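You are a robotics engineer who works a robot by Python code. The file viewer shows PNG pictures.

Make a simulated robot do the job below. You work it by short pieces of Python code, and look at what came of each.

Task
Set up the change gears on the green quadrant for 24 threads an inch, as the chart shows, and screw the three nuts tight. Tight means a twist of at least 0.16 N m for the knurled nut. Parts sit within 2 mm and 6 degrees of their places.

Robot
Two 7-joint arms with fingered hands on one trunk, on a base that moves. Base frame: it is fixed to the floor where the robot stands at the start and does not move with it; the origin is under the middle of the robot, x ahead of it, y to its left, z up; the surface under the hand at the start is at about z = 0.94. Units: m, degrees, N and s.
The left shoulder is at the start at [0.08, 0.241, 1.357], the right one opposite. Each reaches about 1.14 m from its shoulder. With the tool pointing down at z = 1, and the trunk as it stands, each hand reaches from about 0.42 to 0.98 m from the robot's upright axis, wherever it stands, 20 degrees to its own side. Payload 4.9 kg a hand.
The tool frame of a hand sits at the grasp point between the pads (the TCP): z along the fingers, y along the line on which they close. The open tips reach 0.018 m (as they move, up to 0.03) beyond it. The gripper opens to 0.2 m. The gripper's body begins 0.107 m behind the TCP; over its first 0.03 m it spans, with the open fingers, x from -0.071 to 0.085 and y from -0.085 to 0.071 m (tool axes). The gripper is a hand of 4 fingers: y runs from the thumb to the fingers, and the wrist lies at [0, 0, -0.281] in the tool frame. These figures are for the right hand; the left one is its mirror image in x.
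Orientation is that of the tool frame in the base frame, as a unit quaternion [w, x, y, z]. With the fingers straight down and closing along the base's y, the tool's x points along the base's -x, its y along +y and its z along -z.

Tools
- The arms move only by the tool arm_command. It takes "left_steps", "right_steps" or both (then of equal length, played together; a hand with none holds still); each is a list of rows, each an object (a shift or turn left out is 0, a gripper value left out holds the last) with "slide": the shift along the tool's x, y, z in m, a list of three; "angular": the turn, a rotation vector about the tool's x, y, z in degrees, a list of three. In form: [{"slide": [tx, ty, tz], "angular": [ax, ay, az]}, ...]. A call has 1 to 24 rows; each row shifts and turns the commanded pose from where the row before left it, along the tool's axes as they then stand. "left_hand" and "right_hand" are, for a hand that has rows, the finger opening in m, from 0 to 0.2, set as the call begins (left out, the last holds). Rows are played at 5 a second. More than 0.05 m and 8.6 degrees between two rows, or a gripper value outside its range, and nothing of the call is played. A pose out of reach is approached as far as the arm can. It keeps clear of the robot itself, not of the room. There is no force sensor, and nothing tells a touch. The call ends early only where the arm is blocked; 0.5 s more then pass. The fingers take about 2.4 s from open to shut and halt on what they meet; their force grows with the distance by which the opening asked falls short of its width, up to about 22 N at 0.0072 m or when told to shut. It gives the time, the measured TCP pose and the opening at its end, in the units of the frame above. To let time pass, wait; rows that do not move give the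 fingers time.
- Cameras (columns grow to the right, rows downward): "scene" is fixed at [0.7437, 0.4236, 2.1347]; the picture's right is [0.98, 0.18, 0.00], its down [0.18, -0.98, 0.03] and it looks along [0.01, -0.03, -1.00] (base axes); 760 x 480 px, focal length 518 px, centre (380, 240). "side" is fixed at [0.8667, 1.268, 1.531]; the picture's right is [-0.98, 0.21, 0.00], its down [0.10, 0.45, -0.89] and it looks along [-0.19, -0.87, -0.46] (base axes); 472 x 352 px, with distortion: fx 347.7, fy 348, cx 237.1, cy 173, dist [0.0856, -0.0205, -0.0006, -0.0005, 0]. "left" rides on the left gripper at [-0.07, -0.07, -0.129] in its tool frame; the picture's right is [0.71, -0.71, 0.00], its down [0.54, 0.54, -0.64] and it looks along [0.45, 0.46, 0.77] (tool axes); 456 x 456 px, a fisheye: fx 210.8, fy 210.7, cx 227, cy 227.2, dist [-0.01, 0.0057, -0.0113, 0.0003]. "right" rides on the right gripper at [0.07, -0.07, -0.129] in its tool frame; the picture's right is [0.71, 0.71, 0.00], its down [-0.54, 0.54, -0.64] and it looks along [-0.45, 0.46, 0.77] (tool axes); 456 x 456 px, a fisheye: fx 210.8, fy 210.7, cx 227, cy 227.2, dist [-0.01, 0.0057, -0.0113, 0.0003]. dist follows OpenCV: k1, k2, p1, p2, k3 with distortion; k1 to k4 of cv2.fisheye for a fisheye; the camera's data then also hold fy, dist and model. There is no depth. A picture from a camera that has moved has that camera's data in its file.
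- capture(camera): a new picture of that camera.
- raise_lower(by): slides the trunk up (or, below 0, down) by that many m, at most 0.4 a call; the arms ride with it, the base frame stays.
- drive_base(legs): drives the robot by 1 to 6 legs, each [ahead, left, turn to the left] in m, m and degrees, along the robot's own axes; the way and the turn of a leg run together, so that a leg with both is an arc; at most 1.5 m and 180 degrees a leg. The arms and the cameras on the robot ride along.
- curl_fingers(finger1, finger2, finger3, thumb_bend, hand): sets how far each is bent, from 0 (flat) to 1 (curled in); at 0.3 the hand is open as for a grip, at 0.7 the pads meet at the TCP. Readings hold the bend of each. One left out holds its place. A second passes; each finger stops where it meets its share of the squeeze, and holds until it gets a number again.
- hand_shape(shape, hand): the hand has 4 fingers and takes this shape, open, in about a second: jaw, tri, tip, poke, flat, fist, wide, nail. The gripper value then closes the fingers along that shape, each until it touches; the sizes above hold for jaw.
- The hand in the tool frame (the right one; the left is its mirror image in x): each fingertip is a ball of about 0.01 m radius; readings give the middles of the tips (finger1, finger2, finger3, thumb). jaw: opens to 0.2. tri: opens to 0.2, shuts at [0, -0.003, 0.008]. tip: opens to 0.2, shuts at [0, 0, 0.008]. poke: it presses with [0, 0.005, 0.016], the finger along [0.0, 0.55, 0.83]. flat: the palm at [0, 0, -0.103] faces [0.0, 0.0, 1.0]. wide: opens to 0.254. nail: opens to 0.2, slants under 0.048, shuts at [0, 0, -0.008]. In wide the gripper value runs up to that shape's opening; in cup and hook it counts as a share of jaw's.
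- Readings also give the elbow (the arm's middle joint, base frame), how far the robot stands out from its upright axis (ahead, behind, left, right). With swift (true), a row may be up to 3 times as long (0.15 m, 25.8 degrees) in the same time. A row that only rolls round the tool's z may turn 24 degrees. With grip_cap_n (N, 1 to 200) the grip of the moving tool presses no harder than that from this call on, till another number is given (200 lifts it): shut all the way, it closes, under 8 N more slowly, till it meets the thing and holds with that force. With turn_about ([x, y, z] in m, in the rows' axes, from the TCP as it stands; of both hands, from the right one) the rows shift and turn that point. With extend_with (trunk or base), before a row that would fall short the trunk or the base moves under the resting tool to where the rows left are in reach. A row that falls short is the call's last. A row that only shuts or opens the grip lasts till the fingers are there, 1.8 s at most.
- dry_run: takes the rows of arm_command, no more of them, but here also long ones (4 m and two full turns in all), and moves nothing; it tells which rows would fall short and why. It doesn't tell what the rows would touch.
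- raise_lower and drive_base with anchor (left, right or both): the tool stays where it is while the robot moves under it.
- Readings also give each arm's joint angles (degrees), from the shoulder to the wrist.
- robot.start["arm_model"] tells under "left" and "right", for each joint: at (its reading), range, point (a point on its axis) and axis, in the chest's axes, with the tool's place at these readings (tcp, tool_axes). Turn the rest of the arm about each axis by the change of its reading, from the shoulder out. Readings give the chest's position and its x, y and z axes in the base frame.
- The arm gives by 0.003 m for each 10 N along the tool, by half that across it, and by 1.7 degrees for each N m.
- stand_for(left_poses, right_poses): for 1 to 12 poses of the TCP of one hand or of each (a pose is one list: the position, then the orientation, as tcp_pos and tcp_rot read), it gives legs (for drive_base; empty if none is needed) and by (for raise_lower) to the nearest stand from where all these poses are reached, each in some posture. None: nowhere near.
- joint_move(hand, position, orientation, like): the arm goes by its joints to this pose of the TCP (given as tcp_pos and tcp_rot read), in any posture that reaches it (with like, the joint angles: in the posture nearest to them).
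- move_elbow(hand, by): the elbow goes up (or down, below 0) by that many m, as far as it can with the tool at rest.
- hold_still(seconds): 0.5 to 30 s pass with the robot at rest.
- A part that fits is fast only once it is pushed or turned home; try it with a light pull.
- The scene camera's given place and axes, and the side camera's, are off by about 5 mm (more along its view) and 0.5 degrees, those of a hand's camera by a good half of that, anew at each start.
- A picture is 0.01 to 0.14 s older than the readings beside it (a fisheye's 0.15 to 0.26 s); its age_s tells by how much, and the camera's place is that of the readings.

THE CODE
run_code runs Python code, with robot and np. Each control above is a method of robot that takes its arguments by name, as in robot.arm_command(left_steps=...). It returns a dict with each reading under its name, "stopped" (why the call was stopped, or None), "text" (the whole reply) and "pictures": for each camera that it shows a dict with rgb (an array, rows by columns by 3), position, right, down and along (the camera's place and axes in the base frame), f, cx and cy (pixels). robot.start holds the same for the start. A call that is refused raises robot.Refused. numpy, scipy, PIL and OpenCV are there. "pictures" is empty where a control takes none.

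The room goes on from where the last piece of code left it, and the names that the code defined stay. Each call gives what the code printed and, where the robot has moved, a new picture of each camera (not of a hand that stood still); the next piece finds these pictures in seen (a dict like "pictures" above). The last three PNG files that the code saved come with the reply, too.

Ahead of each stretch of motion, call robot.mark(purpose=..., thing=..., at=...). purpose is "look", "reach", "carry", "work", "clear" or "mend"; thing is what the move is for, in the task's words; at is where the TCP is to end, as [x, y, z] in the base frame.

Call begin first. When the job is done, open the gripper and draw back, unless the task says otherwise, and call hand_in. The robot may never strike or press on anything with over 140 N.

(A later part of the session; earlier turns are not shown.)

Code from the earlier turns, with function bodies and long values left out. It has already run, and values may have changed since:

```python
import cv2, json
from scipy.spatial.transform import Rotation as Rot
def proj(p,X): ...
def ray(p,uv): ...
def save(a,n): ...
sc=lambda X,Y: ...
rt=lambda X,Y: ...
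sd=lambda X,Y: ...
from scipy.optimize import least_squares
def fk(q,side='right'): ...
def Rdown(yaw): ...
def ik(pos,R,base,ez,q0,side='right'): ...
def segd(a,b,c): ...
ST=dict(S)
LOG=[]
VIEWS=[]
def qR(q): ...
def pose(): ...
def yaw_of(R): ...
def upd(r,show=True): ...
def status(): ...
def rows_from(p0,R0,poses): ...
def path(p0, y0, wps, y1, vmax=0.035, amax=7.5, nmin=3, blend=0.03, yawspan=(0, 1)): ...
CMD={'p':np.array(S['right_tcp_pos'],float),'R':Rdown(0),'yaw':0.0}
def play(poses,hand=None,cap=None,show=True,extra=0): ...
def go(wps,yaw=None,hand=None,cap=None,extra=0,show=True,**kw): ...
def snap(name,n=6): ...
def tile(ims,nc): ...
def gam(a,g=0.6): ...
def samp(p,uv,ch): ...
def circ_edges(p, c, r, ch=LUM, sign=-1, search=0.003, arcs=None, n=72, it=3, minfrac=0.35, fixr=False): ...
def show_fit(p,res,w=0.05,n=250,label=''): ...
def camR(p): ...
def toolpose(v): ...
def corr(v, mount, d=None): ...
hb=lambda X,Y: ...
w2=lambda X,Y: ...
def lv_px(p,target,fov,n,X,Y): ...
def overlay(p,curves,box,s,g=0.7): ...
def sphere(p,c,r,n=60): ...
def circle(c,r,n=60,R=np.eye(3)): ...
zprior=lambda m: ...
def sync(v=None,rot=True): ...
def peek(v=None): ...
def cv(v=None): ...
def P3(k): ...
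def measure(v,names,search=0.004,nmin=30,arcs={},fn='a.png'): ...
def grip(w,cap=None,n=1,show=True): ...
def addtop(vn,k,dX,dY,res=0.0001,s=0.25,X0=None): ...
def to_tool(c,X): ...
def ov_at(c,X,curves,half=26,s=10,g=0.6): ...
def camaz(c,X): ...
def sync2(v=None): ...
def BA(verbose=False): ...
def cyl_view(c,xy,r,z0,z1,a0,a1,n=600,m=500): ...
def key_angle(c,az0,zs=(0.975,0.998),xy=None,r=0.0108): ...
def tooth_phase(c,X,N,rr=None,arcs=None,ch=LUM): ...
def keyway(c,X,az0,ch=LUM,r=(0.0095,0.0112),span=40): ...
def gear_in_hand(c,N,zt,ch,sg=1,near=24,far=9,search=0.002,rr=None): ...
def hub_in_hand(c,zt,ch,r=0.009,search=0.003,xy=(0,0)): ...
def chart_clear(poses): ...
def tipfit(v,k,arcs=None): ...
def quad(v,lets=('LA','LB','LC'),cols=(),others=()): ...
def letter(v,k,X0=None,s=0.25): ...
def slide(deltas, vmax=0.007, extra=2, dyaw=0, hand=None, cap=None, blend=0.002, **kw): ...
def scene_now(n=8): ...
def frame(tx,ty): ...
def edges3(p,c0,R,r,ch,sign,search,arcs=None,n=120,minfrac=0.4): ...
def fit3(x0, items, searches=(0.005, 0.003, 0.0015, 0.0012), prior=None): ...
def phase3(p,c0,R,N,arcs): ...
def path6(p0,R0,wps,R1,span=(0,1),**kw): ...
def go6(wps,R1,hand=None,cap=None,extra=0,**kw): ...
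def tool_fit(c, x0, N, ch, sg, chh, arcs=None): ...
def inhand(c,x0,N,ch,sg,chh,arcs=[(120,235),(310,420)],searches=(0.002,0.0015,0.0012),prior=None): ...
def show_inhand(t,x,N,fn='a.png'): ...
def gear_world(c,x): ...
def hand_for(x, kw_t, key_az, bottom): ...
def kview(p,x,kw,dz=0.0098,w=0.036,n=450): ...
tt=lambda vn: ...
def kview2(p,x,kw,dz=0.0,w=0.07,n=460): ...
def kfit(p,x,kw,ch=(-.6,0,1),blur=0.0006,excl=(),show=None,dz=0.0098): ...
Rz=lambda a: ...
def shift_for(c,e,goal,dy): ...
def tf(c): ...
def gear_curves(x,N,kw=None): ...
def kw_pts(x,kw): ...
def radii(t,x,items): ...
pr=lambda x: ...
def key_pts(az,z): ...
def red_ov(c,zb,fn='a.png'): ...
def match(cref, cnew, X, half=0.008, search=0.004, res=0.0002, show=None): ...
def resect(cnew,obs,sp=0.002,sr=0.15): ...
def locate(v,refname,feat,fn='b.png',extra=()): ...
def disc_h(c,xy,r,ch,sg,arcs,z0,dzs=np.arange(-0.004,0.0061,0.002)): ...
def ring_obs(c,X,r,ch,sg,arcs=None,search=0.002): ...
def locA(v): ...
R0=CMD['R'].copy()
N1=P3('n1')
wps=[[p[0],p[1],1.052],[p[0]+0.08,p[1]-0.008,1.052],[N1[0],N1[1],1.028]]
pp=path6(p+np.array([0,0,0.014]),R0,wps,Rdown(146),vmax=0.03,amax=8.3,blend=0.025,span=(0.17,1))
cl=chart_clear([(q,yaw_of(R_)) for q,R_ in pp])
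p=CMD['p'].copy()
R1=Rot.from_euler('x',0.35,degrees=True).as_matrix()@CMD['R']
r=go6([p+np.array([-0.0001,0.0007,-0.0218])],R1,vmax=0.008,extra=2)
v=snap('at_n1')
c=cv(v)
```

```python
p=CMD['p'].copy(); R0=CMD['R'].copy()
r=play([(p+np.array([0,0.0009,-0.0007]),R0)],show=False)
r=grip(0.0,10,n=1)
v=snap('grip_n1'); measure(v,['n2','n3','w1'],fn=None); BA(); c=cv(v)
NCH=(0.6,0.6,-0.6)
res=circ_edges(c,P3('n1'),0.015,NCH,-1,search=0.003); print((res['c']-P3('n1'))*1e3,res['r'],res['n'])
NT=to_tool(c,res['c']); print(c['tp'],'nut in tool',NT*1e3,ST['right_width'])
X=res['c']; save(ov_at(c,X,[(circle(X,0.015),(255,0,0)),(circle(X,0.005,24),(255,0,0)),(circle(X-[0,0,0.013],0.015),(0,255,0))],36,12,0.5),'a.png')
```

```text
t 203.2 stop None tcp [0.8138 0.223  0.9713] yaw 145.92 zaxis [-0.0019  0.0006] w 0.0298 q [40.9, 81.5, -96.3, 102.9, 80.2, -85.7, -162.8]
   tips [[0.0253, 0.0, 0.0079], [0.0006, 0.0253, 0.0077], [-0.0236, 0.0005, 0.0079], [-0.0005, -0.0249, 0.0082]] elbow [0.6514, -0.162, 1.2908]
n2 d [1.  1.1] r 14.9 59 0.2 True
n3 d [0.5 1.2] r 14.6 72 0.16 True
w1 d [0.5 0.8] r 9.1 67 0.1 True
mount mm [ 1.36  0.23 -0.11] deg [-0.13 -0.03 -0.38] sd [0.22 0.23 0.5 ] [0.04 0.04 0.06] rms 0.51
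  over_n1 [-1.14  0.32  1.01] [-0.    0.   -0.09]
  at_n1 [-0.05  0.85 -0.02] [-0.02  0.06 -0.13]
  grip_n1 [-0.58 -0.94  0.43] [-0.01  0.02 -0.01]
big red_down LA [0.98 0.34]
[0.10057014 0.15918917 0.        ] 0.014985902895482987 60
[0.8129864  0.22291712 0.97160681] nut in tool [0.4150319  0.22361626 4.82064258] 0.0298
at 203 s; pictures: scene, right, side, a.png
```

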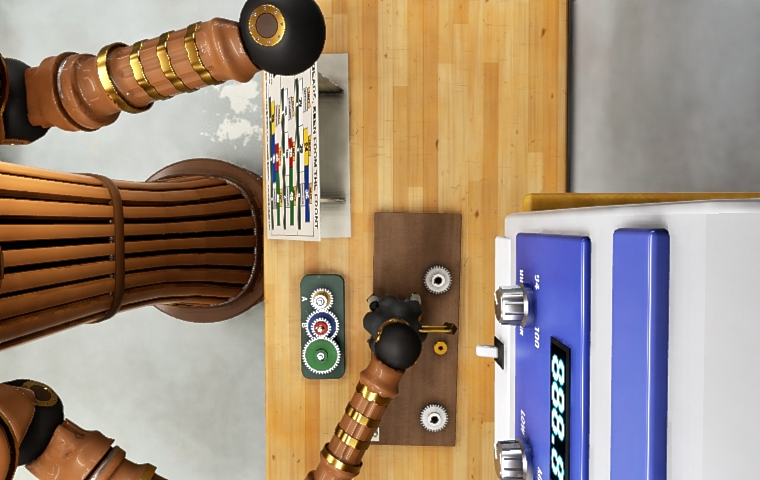

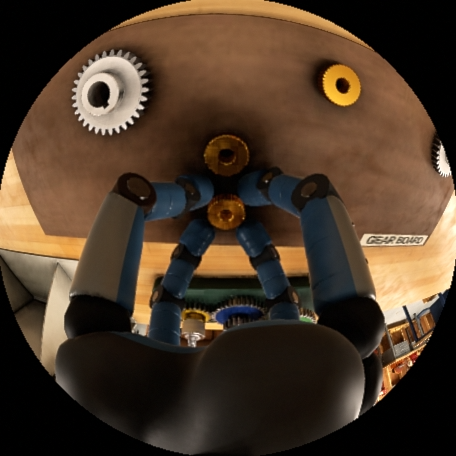

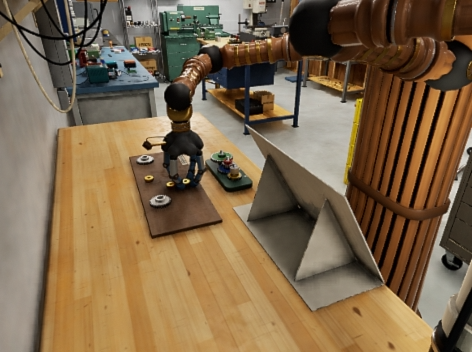

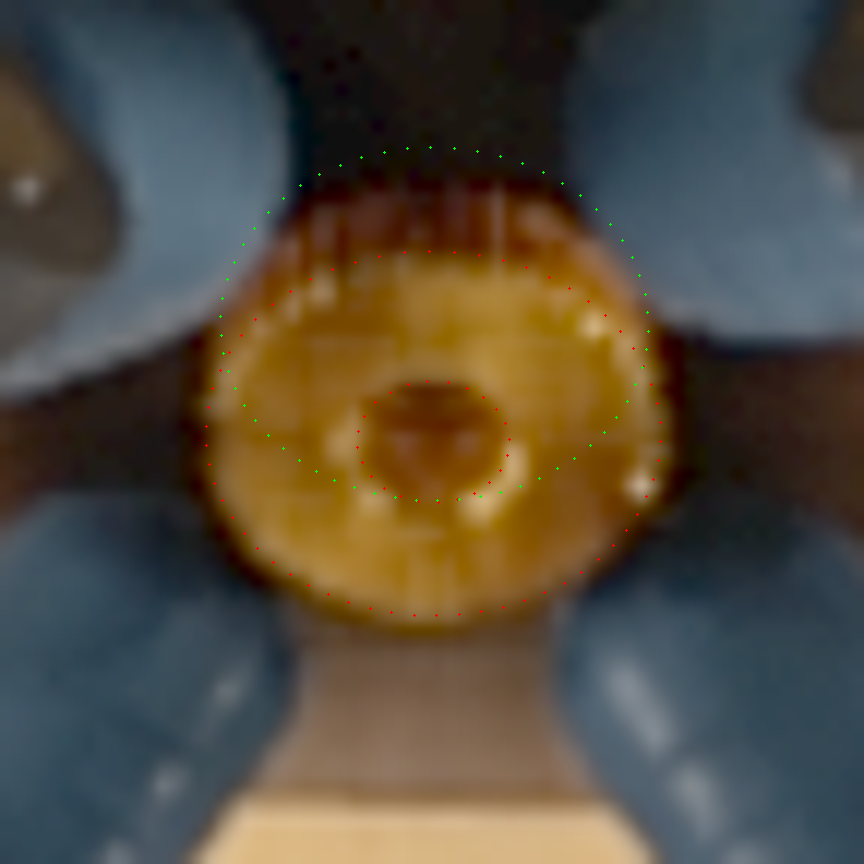

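```python
def nut_fit(c,T,search=0.002):
    X=c['tp']+c['TR']@T; a=circ_edges(c,X,0.015,NCH,-1,search=search); return to_tool(c,a['c']),a
CMD['p']=c['tp'].copy(); CMD['R']=Rdown(146); CMD['yaw']=146; p=CMD['p'].copy(); R0=CMD['R'].copy(); c_n1=c
Ac,Bc,Cc=[P3(k)[:2] for k in('Atip','Btip','Ctip')]
robot.mark(purpose='carry',thing='knurled nut onto stud B',at=[Bc[0],Bc[1],1.037])
r=play([(p+np.array([0,0,dz]),R0) for dz in (0.0,0.002,0.008,0.016,0.023,0.026)],show=False)
v=snap('lift_n1',3); c=cv(v); VIEWS.pop(); T2,a=nut_fit(c,NT); print(NT*1e3,T2*1e3,a['r'],a['n'],ST['right_width'])
X=c['tp']+c['TR']@NT; save(ov_at(c,X,[(circle(X,0.015),(255,0,0)),(circle(X,0.005,24),(255,0,0)),(circle(X-[0,0,0.013],0.015),(0,255,0))],36,10,0.5),'b.png')
assert np.linalg.norm(T2-NT)<0.0012 and ST['right_width']>0.026
YB=164; tgt=np.r_[Bc-(Rdown(YB)@T2)[:2],1.0435]
r=go([[p[0],p[1],1.052],[tgt[0],tgt[1],1.056],tgt],YB,extra=2,vmax=0.028,blend=0.03,yawspan=(0.35,0.95))
v=snap('nut_aboveB'); c=cv(v); X=c['tp']+c['TR']@T2
cur=[(circle(X,0.015),(255,0,0)),(circle(np.r_[Cc,1.0199],0.005),(0,255,255)),(circle(np.r_[Bc,1.0199],0.005),(0,255,255)),(circle(np.r_[Ac,1.0199],0.005),(0,255,255)),(circle(np.r_[Bc,1.0065],0.015),(0,255,255)),(circle(np.r_[Cc,0.9965],0.0364),(0,255,255))]
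save(overlay(c,cur,(120,110,340,270),5,0.6),'a.png')
```

```text
[0.4150319  0.22361626 4.82064258] [ 0.83691783 -0.11013736  4.82017439] 0.014999090895424796 32 0.028
t 207.6 stop None tcp [0.6588 0.1724 1.0407] yaw 163.90 zaxis [0.0025 0.0037] w 0.0279 q [52.8, 85.4, -93.5, 131.6, 83.9, -90.2, -164.6]
   tips [[0.0226, -0.0004, 0.0067], [0.0009, 0.0216, 0.0084], [-0.0207, 0.0002, 0.0073], [0.0009, -0.0219, 0.0075]] elbow [0.6066, -0.2408, 1.3254]
   meas-cmd mm [ 1.26 -1.16 -2.8 ] rot [ 0.21 -0.15 -0.1 ]
at 208 s; pictures: scene, right, side, b.png, a.png
```

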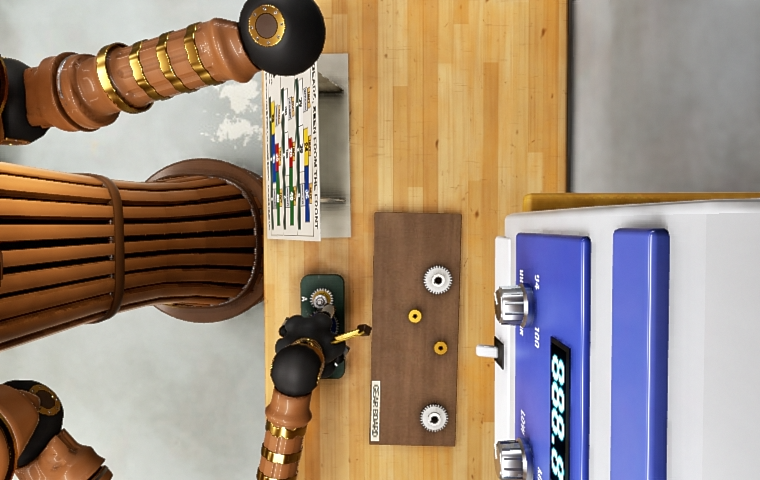

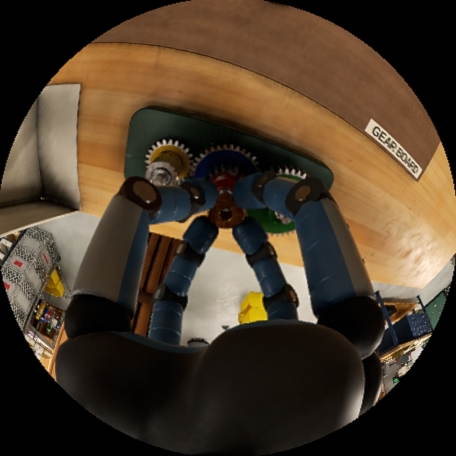

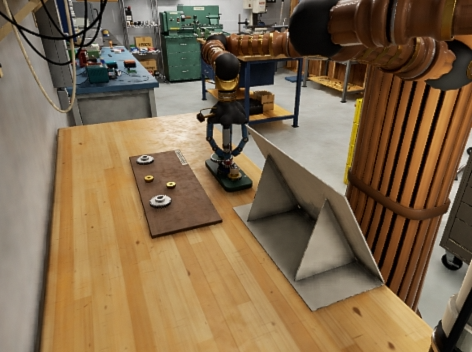

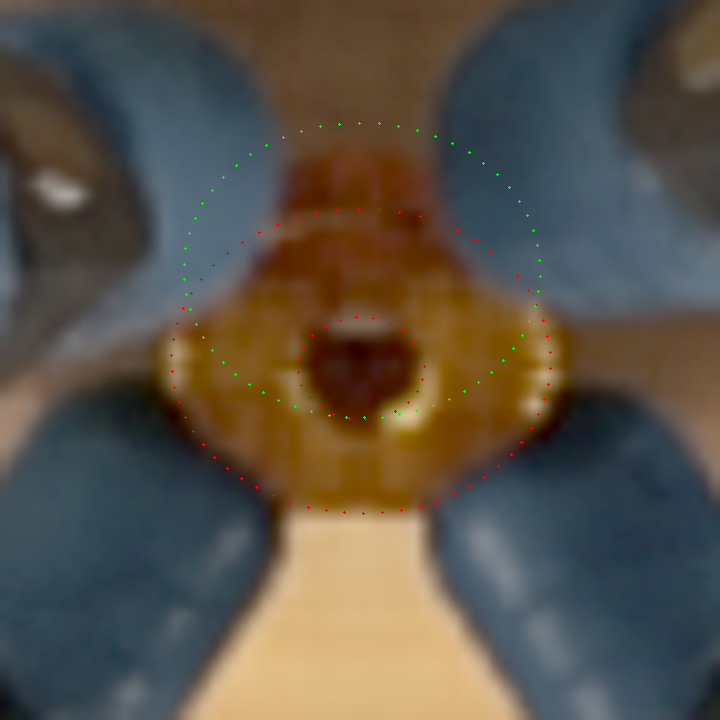

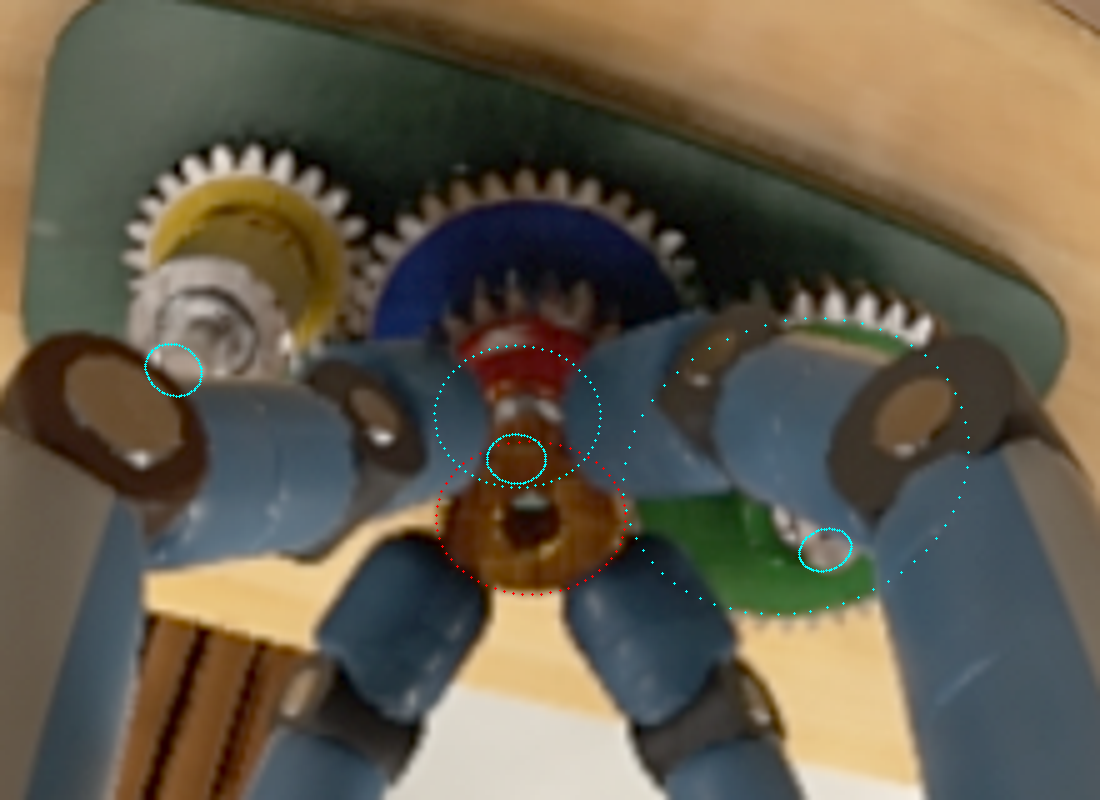

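```python
def edge_obs(c,X,r,ch,sg,arcs,search=0.0025,n=120):
    uv=edges3(c,np.array(X),np.eye(3),r,ch,sg,search,arcs,n); return (np.array(X),r,uv)
def resect2(cn,rings,obs=(),sp=0.002,sr=0.12,show=True):
    def mk(q):
        c_=dict(cn); R_=Rot.from_rotvec(q[3:]).as_matrix(); c_['position']=cn['position']+q[:3]
        for k in('right','down','along'): c_[k]=R_@cn[k]
        c_['TR']=R_@cn['TR']; c_['tp']=c_['position']+R_@(cn['tp']-cn['position']); return c_
    def rr(c_,X,r,uv):
        d=ray(c_,uv); t=(X[2]-c_['position'][2])/d[:,2]; return (np.linalg.norm((c_['position']+d*t[:,None]-X)[:,:2],axis=1)-r)*1e3
    def f(q):
        c_=mk(q); out=[]
        for X,r,uv in rings:
            e=rr(c_,X,r,uv); out.append(np.tanh(e/0.8)*0.8/0.25/np.sqrt(max(1,len(e)/4)))
        return np.concatenate(out+[(proj(c_,X)-uv)/s for X,uv,s in obs]+[q[:3]/sp,np.degrees(q[3:])/sr])
    o=least_squares(f,np.zeros(6),x_scale=[1e-3]*3+[2e-3]*3); c_=mk(o.x); S=np.sqrt(np.diag(np.linalg.inv(o.jac.T@o.jac)))
    if show: print('resect',np.round(o.x[:3]*1e3,2),np.round(np.degrees(o.x[3:]),2),'sd',np.round(S[:3]*1e3,2),'rings',[(len(uv),round(float(np.median(rr(c_,X,r,uv))),2),round(float(np.std(rr(c_,X,r,uv))),2)) for X,r,uv in rings])
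    return c_
def rings_ov(c,rings,box,s,extra=()):
    im=overlay(c,[(circle(X,r,60),(0,255,255)) for X,r,uv in rings]+list(extra),box,s,0.6)
    for X,r,uv in rings:
        for u in uv: cv2.circle(im,(int(round((u[0]+.5-box[0])*s-.5)),int(round((u[1]+.5-box[1])*s-.5))),1,(255,0,0),-1)
    return im
c=cv(v)
for it in range(2):
    rings=[edge_obs(c,np.r_[Ac,0.9765],0.0204,(0.5,0.5,-1),-1,[(-45,110)]),edge_obs(c,np.r_[Bc,0.9765],0.0323,(1,0,-1),1,[(-20,105)]),edge_obs(c,np.r_[Cc,0.9965],0.0362,(1,-1,0),1,[(175,235),(-20,10)]),edge_obs(c,np.r_[Ac,1.0063],0.0149,(0,0,1),-1,[(-70,70)]),edge_obs(c,np.r_[Cc,1.0199],0.0047,(1,-.5,.5),-1,[(110,290)],0.0015,30)]
    c=resect2(cv(v),rings)
T3,a=nut_fit(c,T2); print(T3*1e3,a['n'],a['r'])
X=c['tp']+c['TR']@NT; print('tp',c['tp'],'nut off',(X[:2]-Bc)*1e3,c['TR'][:,2])
save(rings_ov(c,rings,(130,125,320,250),6,[(circle(X,0.015),(255,255,0)),(circle(X,0.005,24),(255,255,0)),(circle(np.r_[Bc,1.0063],0.015),(0,255,0)),(circle(np.r_[Bc,1.0063],0.009),(0,255,0))]),'a.png')
```

```text
resect [-0.76  1.39  0.51] [ 0.16 -0.1   0.11] sd [0.36 0.42 0.33] rings [(46, 0.04, 0.15), (42, -0.01, 0.14), (19, 0.29, 0.25), (41, 0.23, 0.39), (15, -0.3, 0.33)]
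resect [-0.87  1.45  0.38] [ 0.15 -0.1   0.1 ] sd [0.37 0.42 0.32] rings [(44, 0.02, 0.16), (42, -0.03, 0.14), (19, 0.31, 0.25), (43, 0.27, 0.42), (15, -0.25, 0.27)]
[1.25368925 0.34139848 4.81890744] 33 0.014314518892694398
tp [0.65748467 0.17253486 1.04167866] nut off [-0.53996279 -1.20746063] [ 0.00355274  0.00410615 -0.99998526]
at 208 s; pictures: a.png
```

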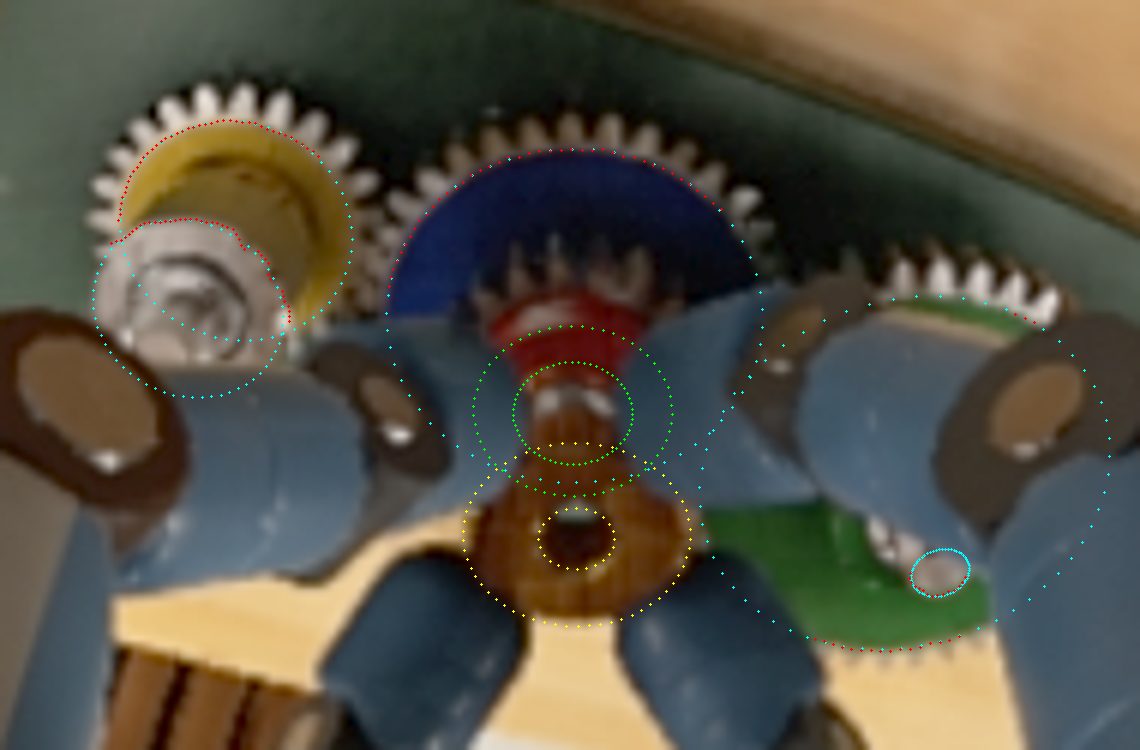

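```python
z0=c['tp'][2]
def locB(v,arcs):
    c=cv(v)
    for it in range(2):
        rings=[edge_obs(c,X,r,ch,sg,a) for (X,r,ch,sg),a in zip([(np.r_[Ac,0.9765],0.0204,(0.5,0.5,-1),-1),(np.r_[Bc,0.9765],0.0323,(1,0,-1),1),(np.r_[Cc,0.9965],0.0362,(1,-1,0),1)],arcs) if a]
        c=resect2(cv(v),rings,show=it==1)
    return c,rings
ARC164=[[(-45,110)],[(-20,105)],[(175,235),(-20,10)]]
c0_,_=locB(v,ARC164); print(c0_['tp'])
r=slide([[0.0004,0.0011,-0.001],[0.0004,0.0011,-0.0072]],vmax=0.0025,extra=2,blend=0.001)
v=snap('nut_onB'); c,rings=locB(v,ARC164); X=c['tp']+c['TR']@NT
print('tp',c['tp'],'d',(c['tp']-c0_['tp'])*1e3,'nut off',(X[:2]-Bc)*1e3,c['TR'][:,2])
save(rings_ov(c,rings,(170,150,280,250),9,[(circle(X,0.015),(255,255,0)),(circle(X,0.005,24),(255,255,0)),(circle(np.r_[Bc,1.0063],0.015),(0,255,0)),(circle(np.r_[Bc,1.0199],0.005,24),(0,255,0))]),'a.png')
```

```text
resect [-0.7   1.71 -0.58] [0.05 0.   0.04] sd [0.42 0.45 0.44] rings [(44, 0.0, 0.17), (42, 0.01, 0.14), (18, 0.02, 0.2)]
[0.65735519 0.17266016 1.04096623]
t 209.4 stop None tcp [0.6597 0.1733 1.0338] yaw 163.90 zaxis [0.0025 0.0037] w 0.0276 q [52.6, 84.9, -94.3, 131.4, 83.0, -89.9, -164.6]
   tips [[0.0226, -0.0004, 0.0067], [0.0004, 0.023, 0.0077], [-0.0224, -0.0002, 0.0075], [0.0009, -0.0219, 0.0075]] elbow [0.6071, -0.2408, 1.3198]
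   meas-cmd mm [ 1.76 -1.36 -2.5 ] rot [ 0.21 -0.15 -0.1 ]
resect [-0.81  1.24 -0.82] [ 0.07 -0.    0.06] sd [0.43 0.44 0.46] rings [(48, -0.0, 0.25), (39, 0.08, 0.16), (15, 0.09, 0.32)]
tp [0.65802736 0.17377385 1.03404301] d [ 0.67216905  1.1136904  -6.92321182] nut off [-0.01550283  0.02645848] [-1.70252648e-04  3.11223614e-03 -9.99995142e-01]
at 209 s; pictures: scene, right, side, a.png
```

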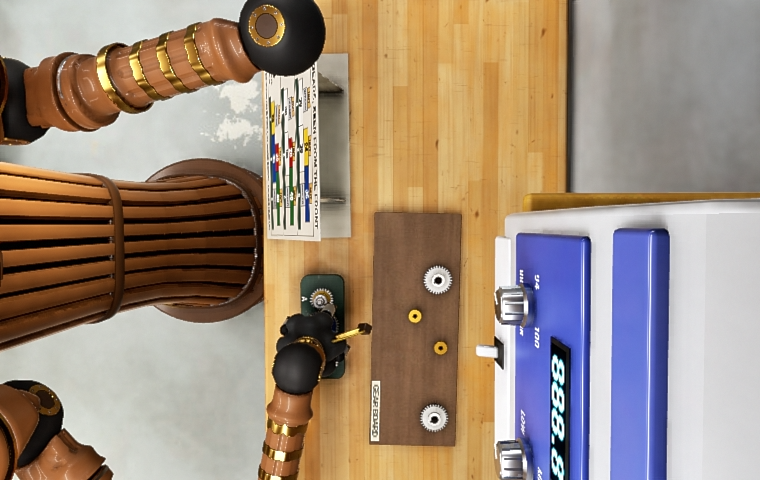

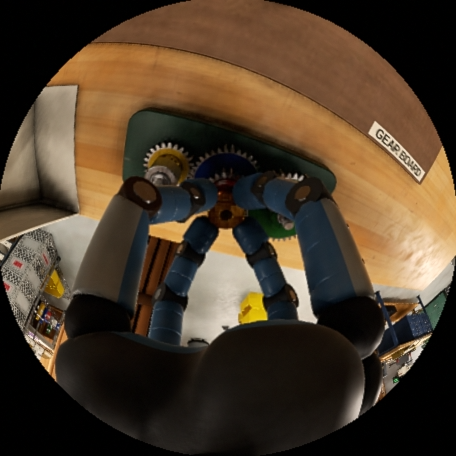

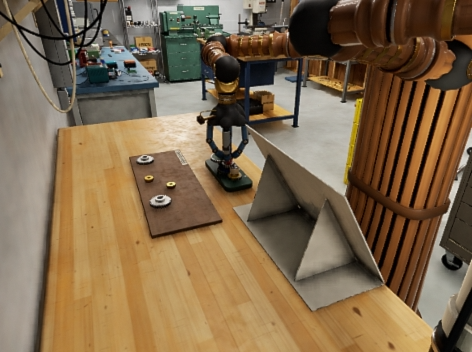

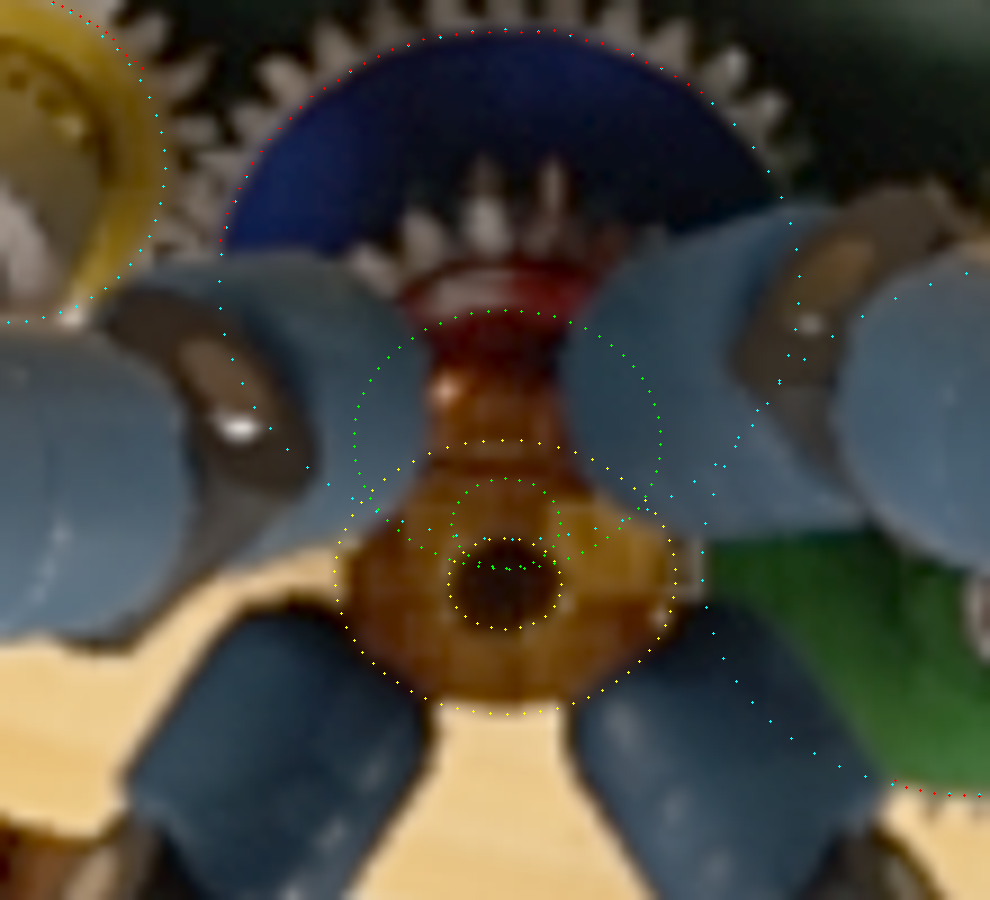

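```python
cp=c
r=slide([0,0,-0.004],vmax=0.0025,extra=2,nmin=2)
v=snap('nut_onB2'); c,rings=locB(v,ARC164); X=c['tp']+c['TR']@NT
print('tp',c['tp'],'d',(c['tp']-cp['tp'])*1e3,'nut off',(X[:2]-Bc)*1e3,c['TR'][:,2])
save(rings_ov(c,rings,(170,150,280,250),9,[(circle(X,0.015),(255,255,0)),(circle(X,0.005,24),(255,255,0)),(circle(np.r_[Bc,1.0063],0.015),(0,255,0)),(circle(np.r_[Bc,1.0199],0.005,24),(0,255,0))]),'a.png')
```

```text
t 210.3 stop None tcp [0.6583 0.174  1.0312] yaw 163.90 zaxis [0.0003 0.002 ] w 0.0274 q [52.5, 84.7, -94.7, 131.3, 82.6, -89.8, -164.6]
   tips [[0.0226, -0.0004, 0.0067], [0.0004, 0.023, 0.0077], [-0.0224, -0.0002, 0.0075], [0.0009, -0.0219, 0.0075]] elbow [0.607, -0.2392, 1.3174]
   meas-cmd mm [ 0.36 -0.66 -1.1 ] rot [ 0.11 -0.02 -0.1 ]
resect [-1.1   0.49  0.05] [0.05 0.01 0.03] sd [0.42 0.44 0.46] rings [(46, -0.02, 0.19), (40, 0.08, 0.29), (16, 0.09, 0.3)]
tp [0.65721437 0.17354366 1.0301006 ] d [-0.81298897 -0.23019537 -3.94240919] nut off [-0.82542776 -0.21818856] [ 4.68130696e-04  1.17579667e-04 -9.99999884e-01]
at 210 s; pictures: scene, right, side, a.png
```

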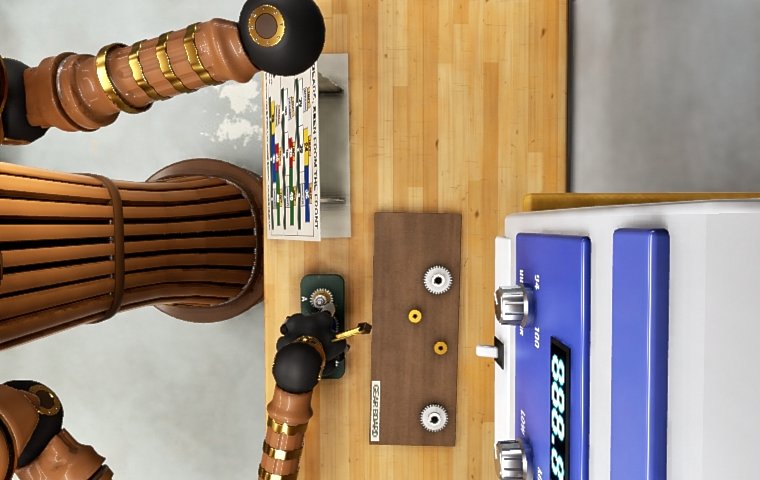

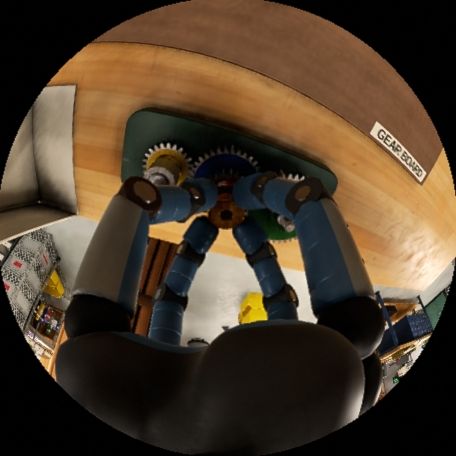

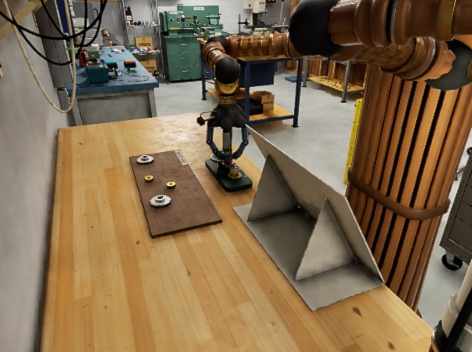

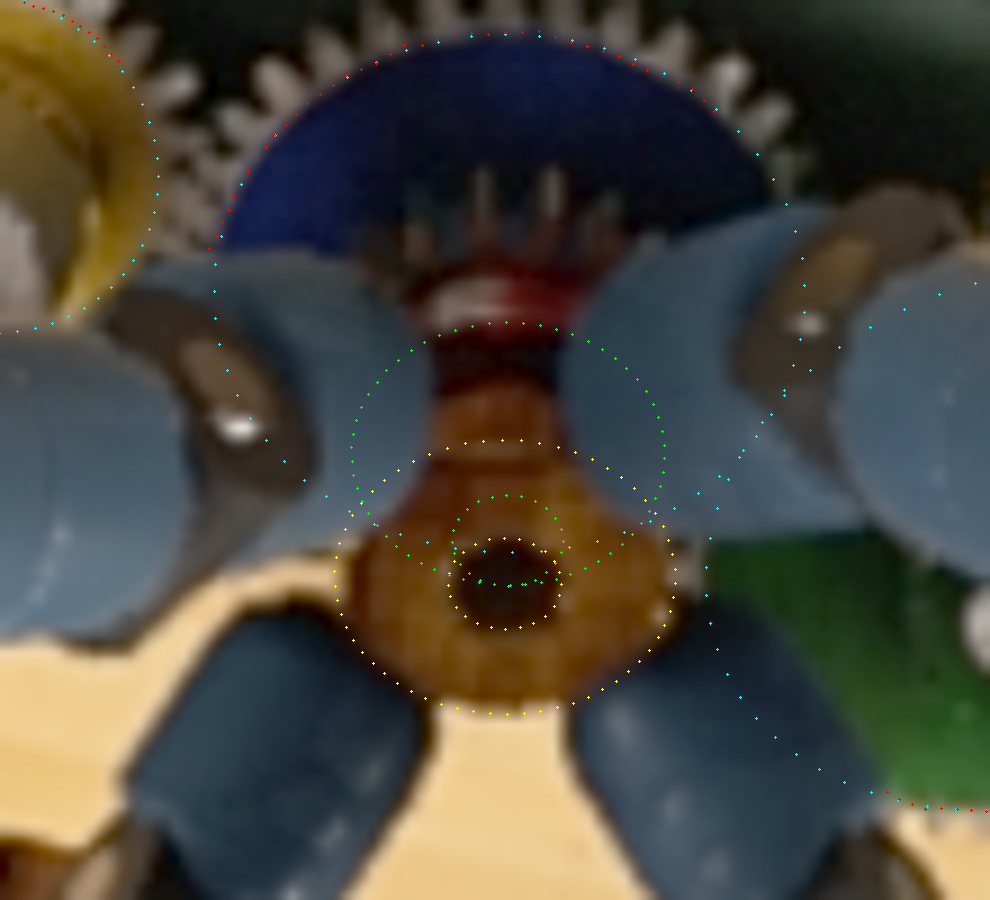

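```python
ims=[]
for nm,k in(('sp_downA','n1'),('sp_downC','n3'),('sp_downC','n2'),('grip_sp2','n2'),('grip_sp1c','n3'),('grip_n1','n3')):
    w=[w for w in VIEWS if w['name']==nm][0]; cc=cv(w); X=P3(k)
    cur=[(circle(X,0.015,30),(255,0,0)),(circle(np.r_[X[:2],0.9537],0.015,30),(0,255,0))]
    ims.append(ov_at(cc,X-[0,0,0.005],cur,24,8,0.5)); d=cc['position']-X; print(nm,np.degrees(np.arctan2(np.hypot(*d[:2]),d[2])))
save(tile(ims,3),'a.png')
```

```text
sp_downA 47.525157372361846
sp_downC 64.04222237380486
sp_downC 63.13938084742063
grip_sp2 61.96758663620822
grip_sp1c 36.99896471823657
grip_n1 28.91580939989918
at 210 s; pictures: a.png
```

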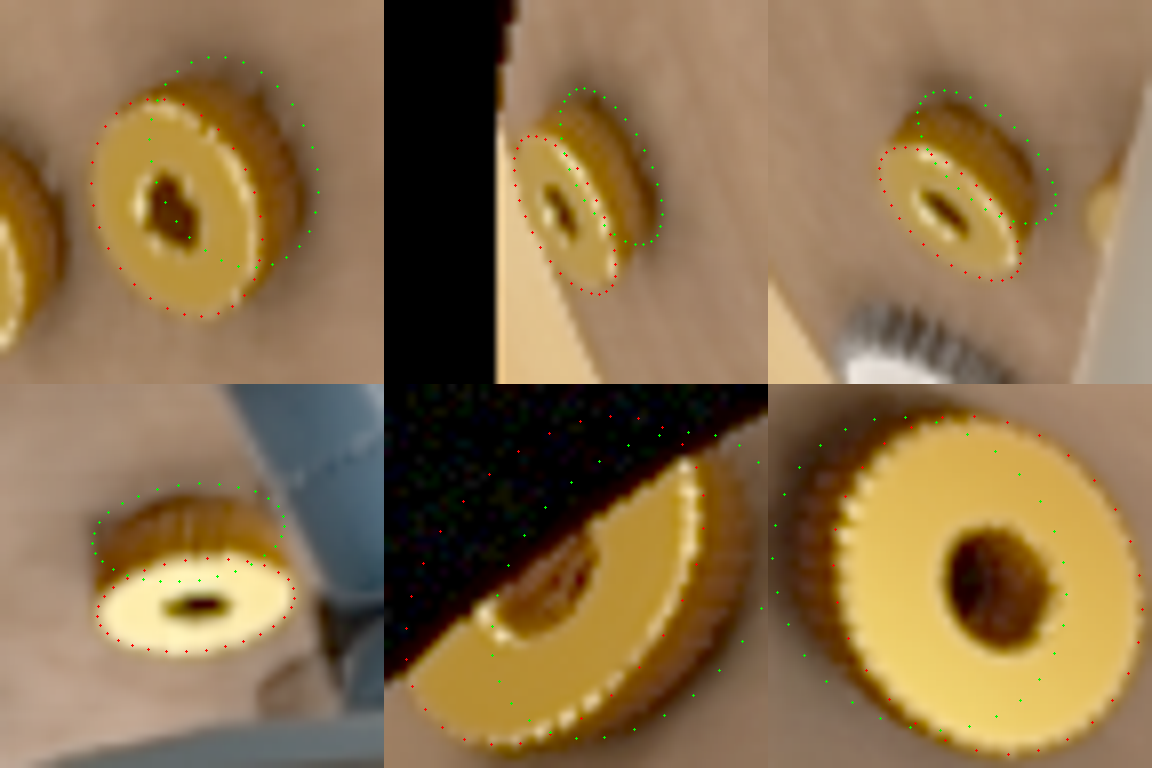

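```python
cp=c
r=slide([0.0004,0.0001,-0.003],vmax=0.0025,extra=2,nmin=2)
v=snap('nut_onB3'); c,rings=locB(v,ARC164); X=c['tp']+c['TR']@NT
print('tp',c['tp'],'d',(c['tp']-cp['tp'])*1e3,'nut off',(X[:2]-Bc)*1e3,c['TR'][:,2])
save(rings_ov(c,rings,(170,150,280,250),9,[(circle(X,0.015),(255,255,0)),(circle(X,0.005,24),(255,255,0)),(circle(np.r_[Bc,1.0063],0.015),(0,255,0)),(circle(np.r_[Bc,1.0199],0.005,24),(0,255,0))]),'a.png')
```

```text
t 211.2 stop None tcp [0.6576 0.1747 1.03  ] yaw 163.90 zaxis [0.0003 0.002 ] w 0.0274 q [52.5, 84.6, -94.8, 131.1, 82.5, -89.8, -164.7]
   tips [[0.0228, -0.0002, 0.007], [0.0004, 0.023, 0.0077], [-0.0224, -0.0002, 0.0075], [0.0001, -0.0213, 0.0069]] elbow [0.6084, -0.2393, 1.3168]
   meas-cmd mm [-0.74 -0.06  0.7 ] rot [ 0.11 -0.02 -0.1 ]
resect [-1.53  1.67 -0.21] [0.07 0.01 0.05] sd [0.41 0.43 0.45] rings [(46, -0.01, 0.18), (41, 0.01, 0.21), (16, 0.09, 0.18)]
tp [0.65744065 0.17364869 1.02953173] d [ 0.22627975  0.10502691 -0.56887934] nut off [-0.60412962 -0.11324713] [-5.39423390e-04  1.26341049e-04 -9.99999847e-01]
at 211 s; pictures: scene, side, a.png
```

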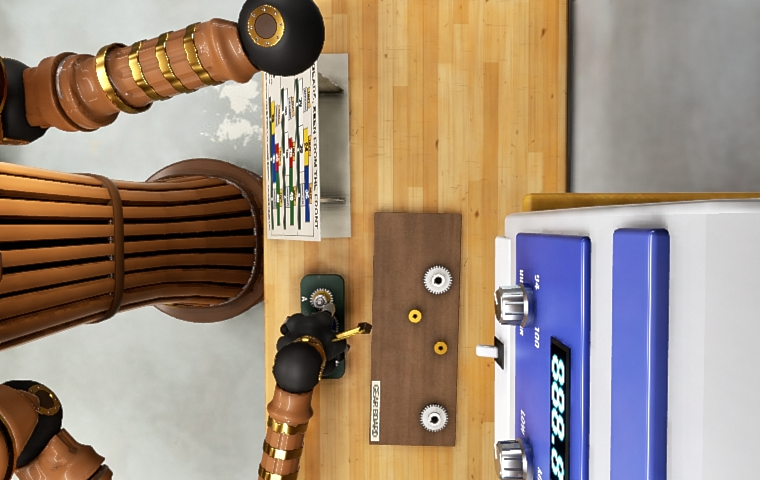

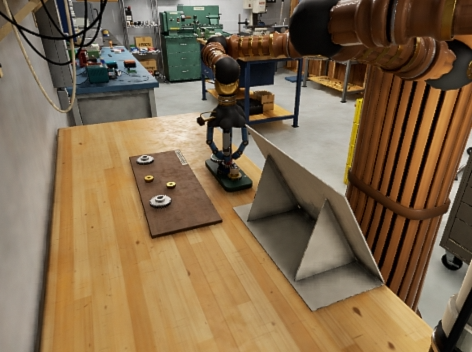

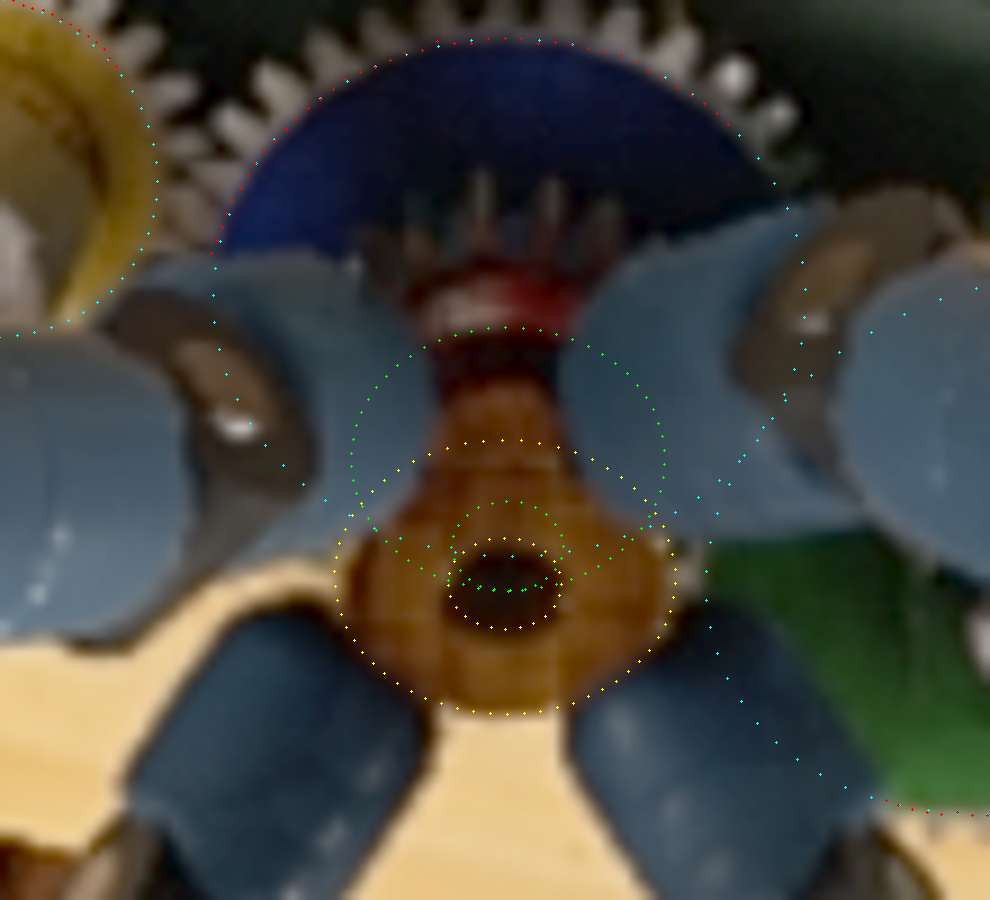

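```python
def roll(deg,hand=None,cap=None,extra=0,pre=(),post=(),amax=24,show=True):
    # deg>0: clockwise from above. pre/post: lists of tool-z slides (m, + = down) as rows of their own
    n=int(np.ceil(abs(deg)/amax+0.8)); w=np.ones(n); w[0]=w[-1]=0.6; w*=deg/w.sum()
    assert np.abs(w).max()<=24.0
    rows=[{'slide':[0,0,float(d)]} for d in pre]+[{'angular':[0,0,float(a)]} for a in w]+[{'slide':[0,0,float(d)]} for d in post]+[{'slide':[0,0,0]}]*extra
    kw={}
    if hand is not None: kw['right_hand']=hand
    if cap is not None: kw['grip_cap_n']=cap
    r=robot.arm_command(right_steps=rows,**kw); upd(r,show)
    if r['stopped']: print('STOPPED',r['text'])
    CMD['p']=CMD['p']+CMD['R'][:,2]*(sum(pre)+sum(post)); CMD['R']=CMD['R']@Rot.from_euler('z',deg,degrees=True).as_matrix(); CMD['yaw']-=deg
    if show: print('   meas-cmd mm',np.round((pose()[0]-CMD['p'])*1000,2),'rot',np.round(np.degrees(Rot.from_matrix(pose()[1]@CMD['R'].T).as_rotvec()),2))
    return r
print(ST["right joints allow a turn about the tool's z of"])
d=robot.dry_run(right_steps=[{'angular':[0,0,110]}]*3); print(d['text'])
```

```text
[340.0, 0.0]
every row is in reach
right fingertips at the last pose, as now bent (base frame): [[0.681, 0.18, 1.02], [0.665, 0.152, 1.019], [0.638, 0.169, 1.019], [0.654, 0.195, 1.02]]
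at 211 s; pictures: scene, side
```

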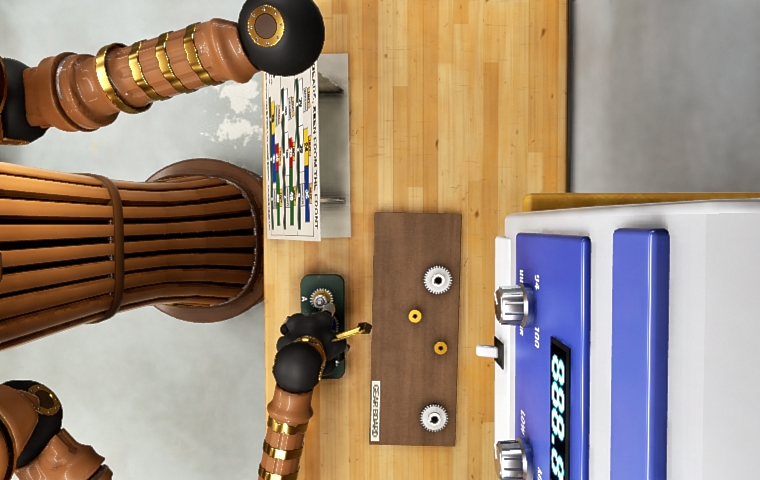

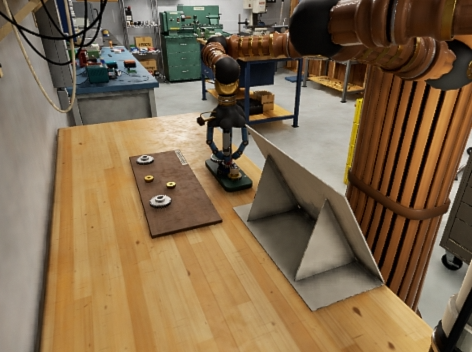

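```python
t=tf(c)
def on_x(uv,xo):
    d=ray(t,np.array(uv,float)); s=(xo-t['position'][0])/d[0]; return np.round((t['position']+d*s)*1e3,1)
# joint caps sit on the link's side, about 11 mm from the finger's mid plane, towards the camera
print(t['position'])
for uv in[(194.5,192.5),(138,193)]: print(uv,on_x(uv,-0.011))
print(chart_clear([(c['tp'],y) for y in range(-170,170,10)]))
print(chart_clear([(np.r_[Ac,1.025],y) for y in range(-70,175,5)]),[ (y,chart_clear([(np.r_[Ac,1.025],y)])['cam']) for y in range(-170,-60,15)])
```

```text
[-0.07106235 -0.06976687  0.12921255]
(194.5, 192.5) [-11.  -37.3  18.4]
(138, 193) [-11.  -66.   51.8]
{'cam': np.float64(0.06), 'palm': np.float64(0.115), 'pinch': np.float64(0.105), 'spare': np.float64(0.051)}
{'cam': np.float64(0.076), 'palm': np.float64(0.055), 'pinch': np.float64(0.049), 'spare': np.float64(-0.001)} [(-170, np.float64(0.063)), (-155, np.float64(0.037)), (-140, np.float64(0.013)), (-125, np.float64(-0.0)), (-110, np.float64(0.009)), (-95, np.float64(0.032)), (-80, np.float64(0.058)), (-65, np.float64(0.085))]
at 211 s; pictures: none, as the robot has not moved
```

```python
robot.mark(purpose='work',thing='screw the knurled nut on stud B',at=[Bc[0],Bc[1],1.027])
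cp=c
r=roll(328,extra=2)
v=snap('B_s1'); c=cv(v); X=c['tp']+c['TR']@NT
cur=[(circle(X,0.015),(255,255,0)),(circle(X,0.005,24),(255,255,0)),(circle(np.r_[Bc,1.0063],0.015),(0,255,0)),(circle(np.r_[Ac,0.9765],0.0204),(0,255,255)),(circle(np.r_[Bc,0.9765],0.0323),(0,255,255)),(circle(np.r_[Cc,0.9965],0.0362),(0,255,255))]
save(overlay(c,cur,(130,105,320,270),6,0.6),'a.png')
```

```text
t 215.0 stop None tcp [0.6575 0.174  1.0282] yaw -163.67 zaxis [ 0.0023 -0.0017] w 0.0274 q [52.1, 65.0, -83.7, 131.2, 74.0, -110.7, 158.8]
   tips [[0.0228, -0.0002, 0.007], [-0.0009, 0.0222, 0.0081], [-0.0224, -0.0002, 0.0075], [-0.0001, -0.0226, 0.0071]] elbow [0.5799, -0.2119, 1.1734]
   meas-cmd mm [-0.84 -0.76 -1.1 ] rot [-0.1  -0.13  0.33]
at 215 s; pictures: scene, right, side, a.png
```

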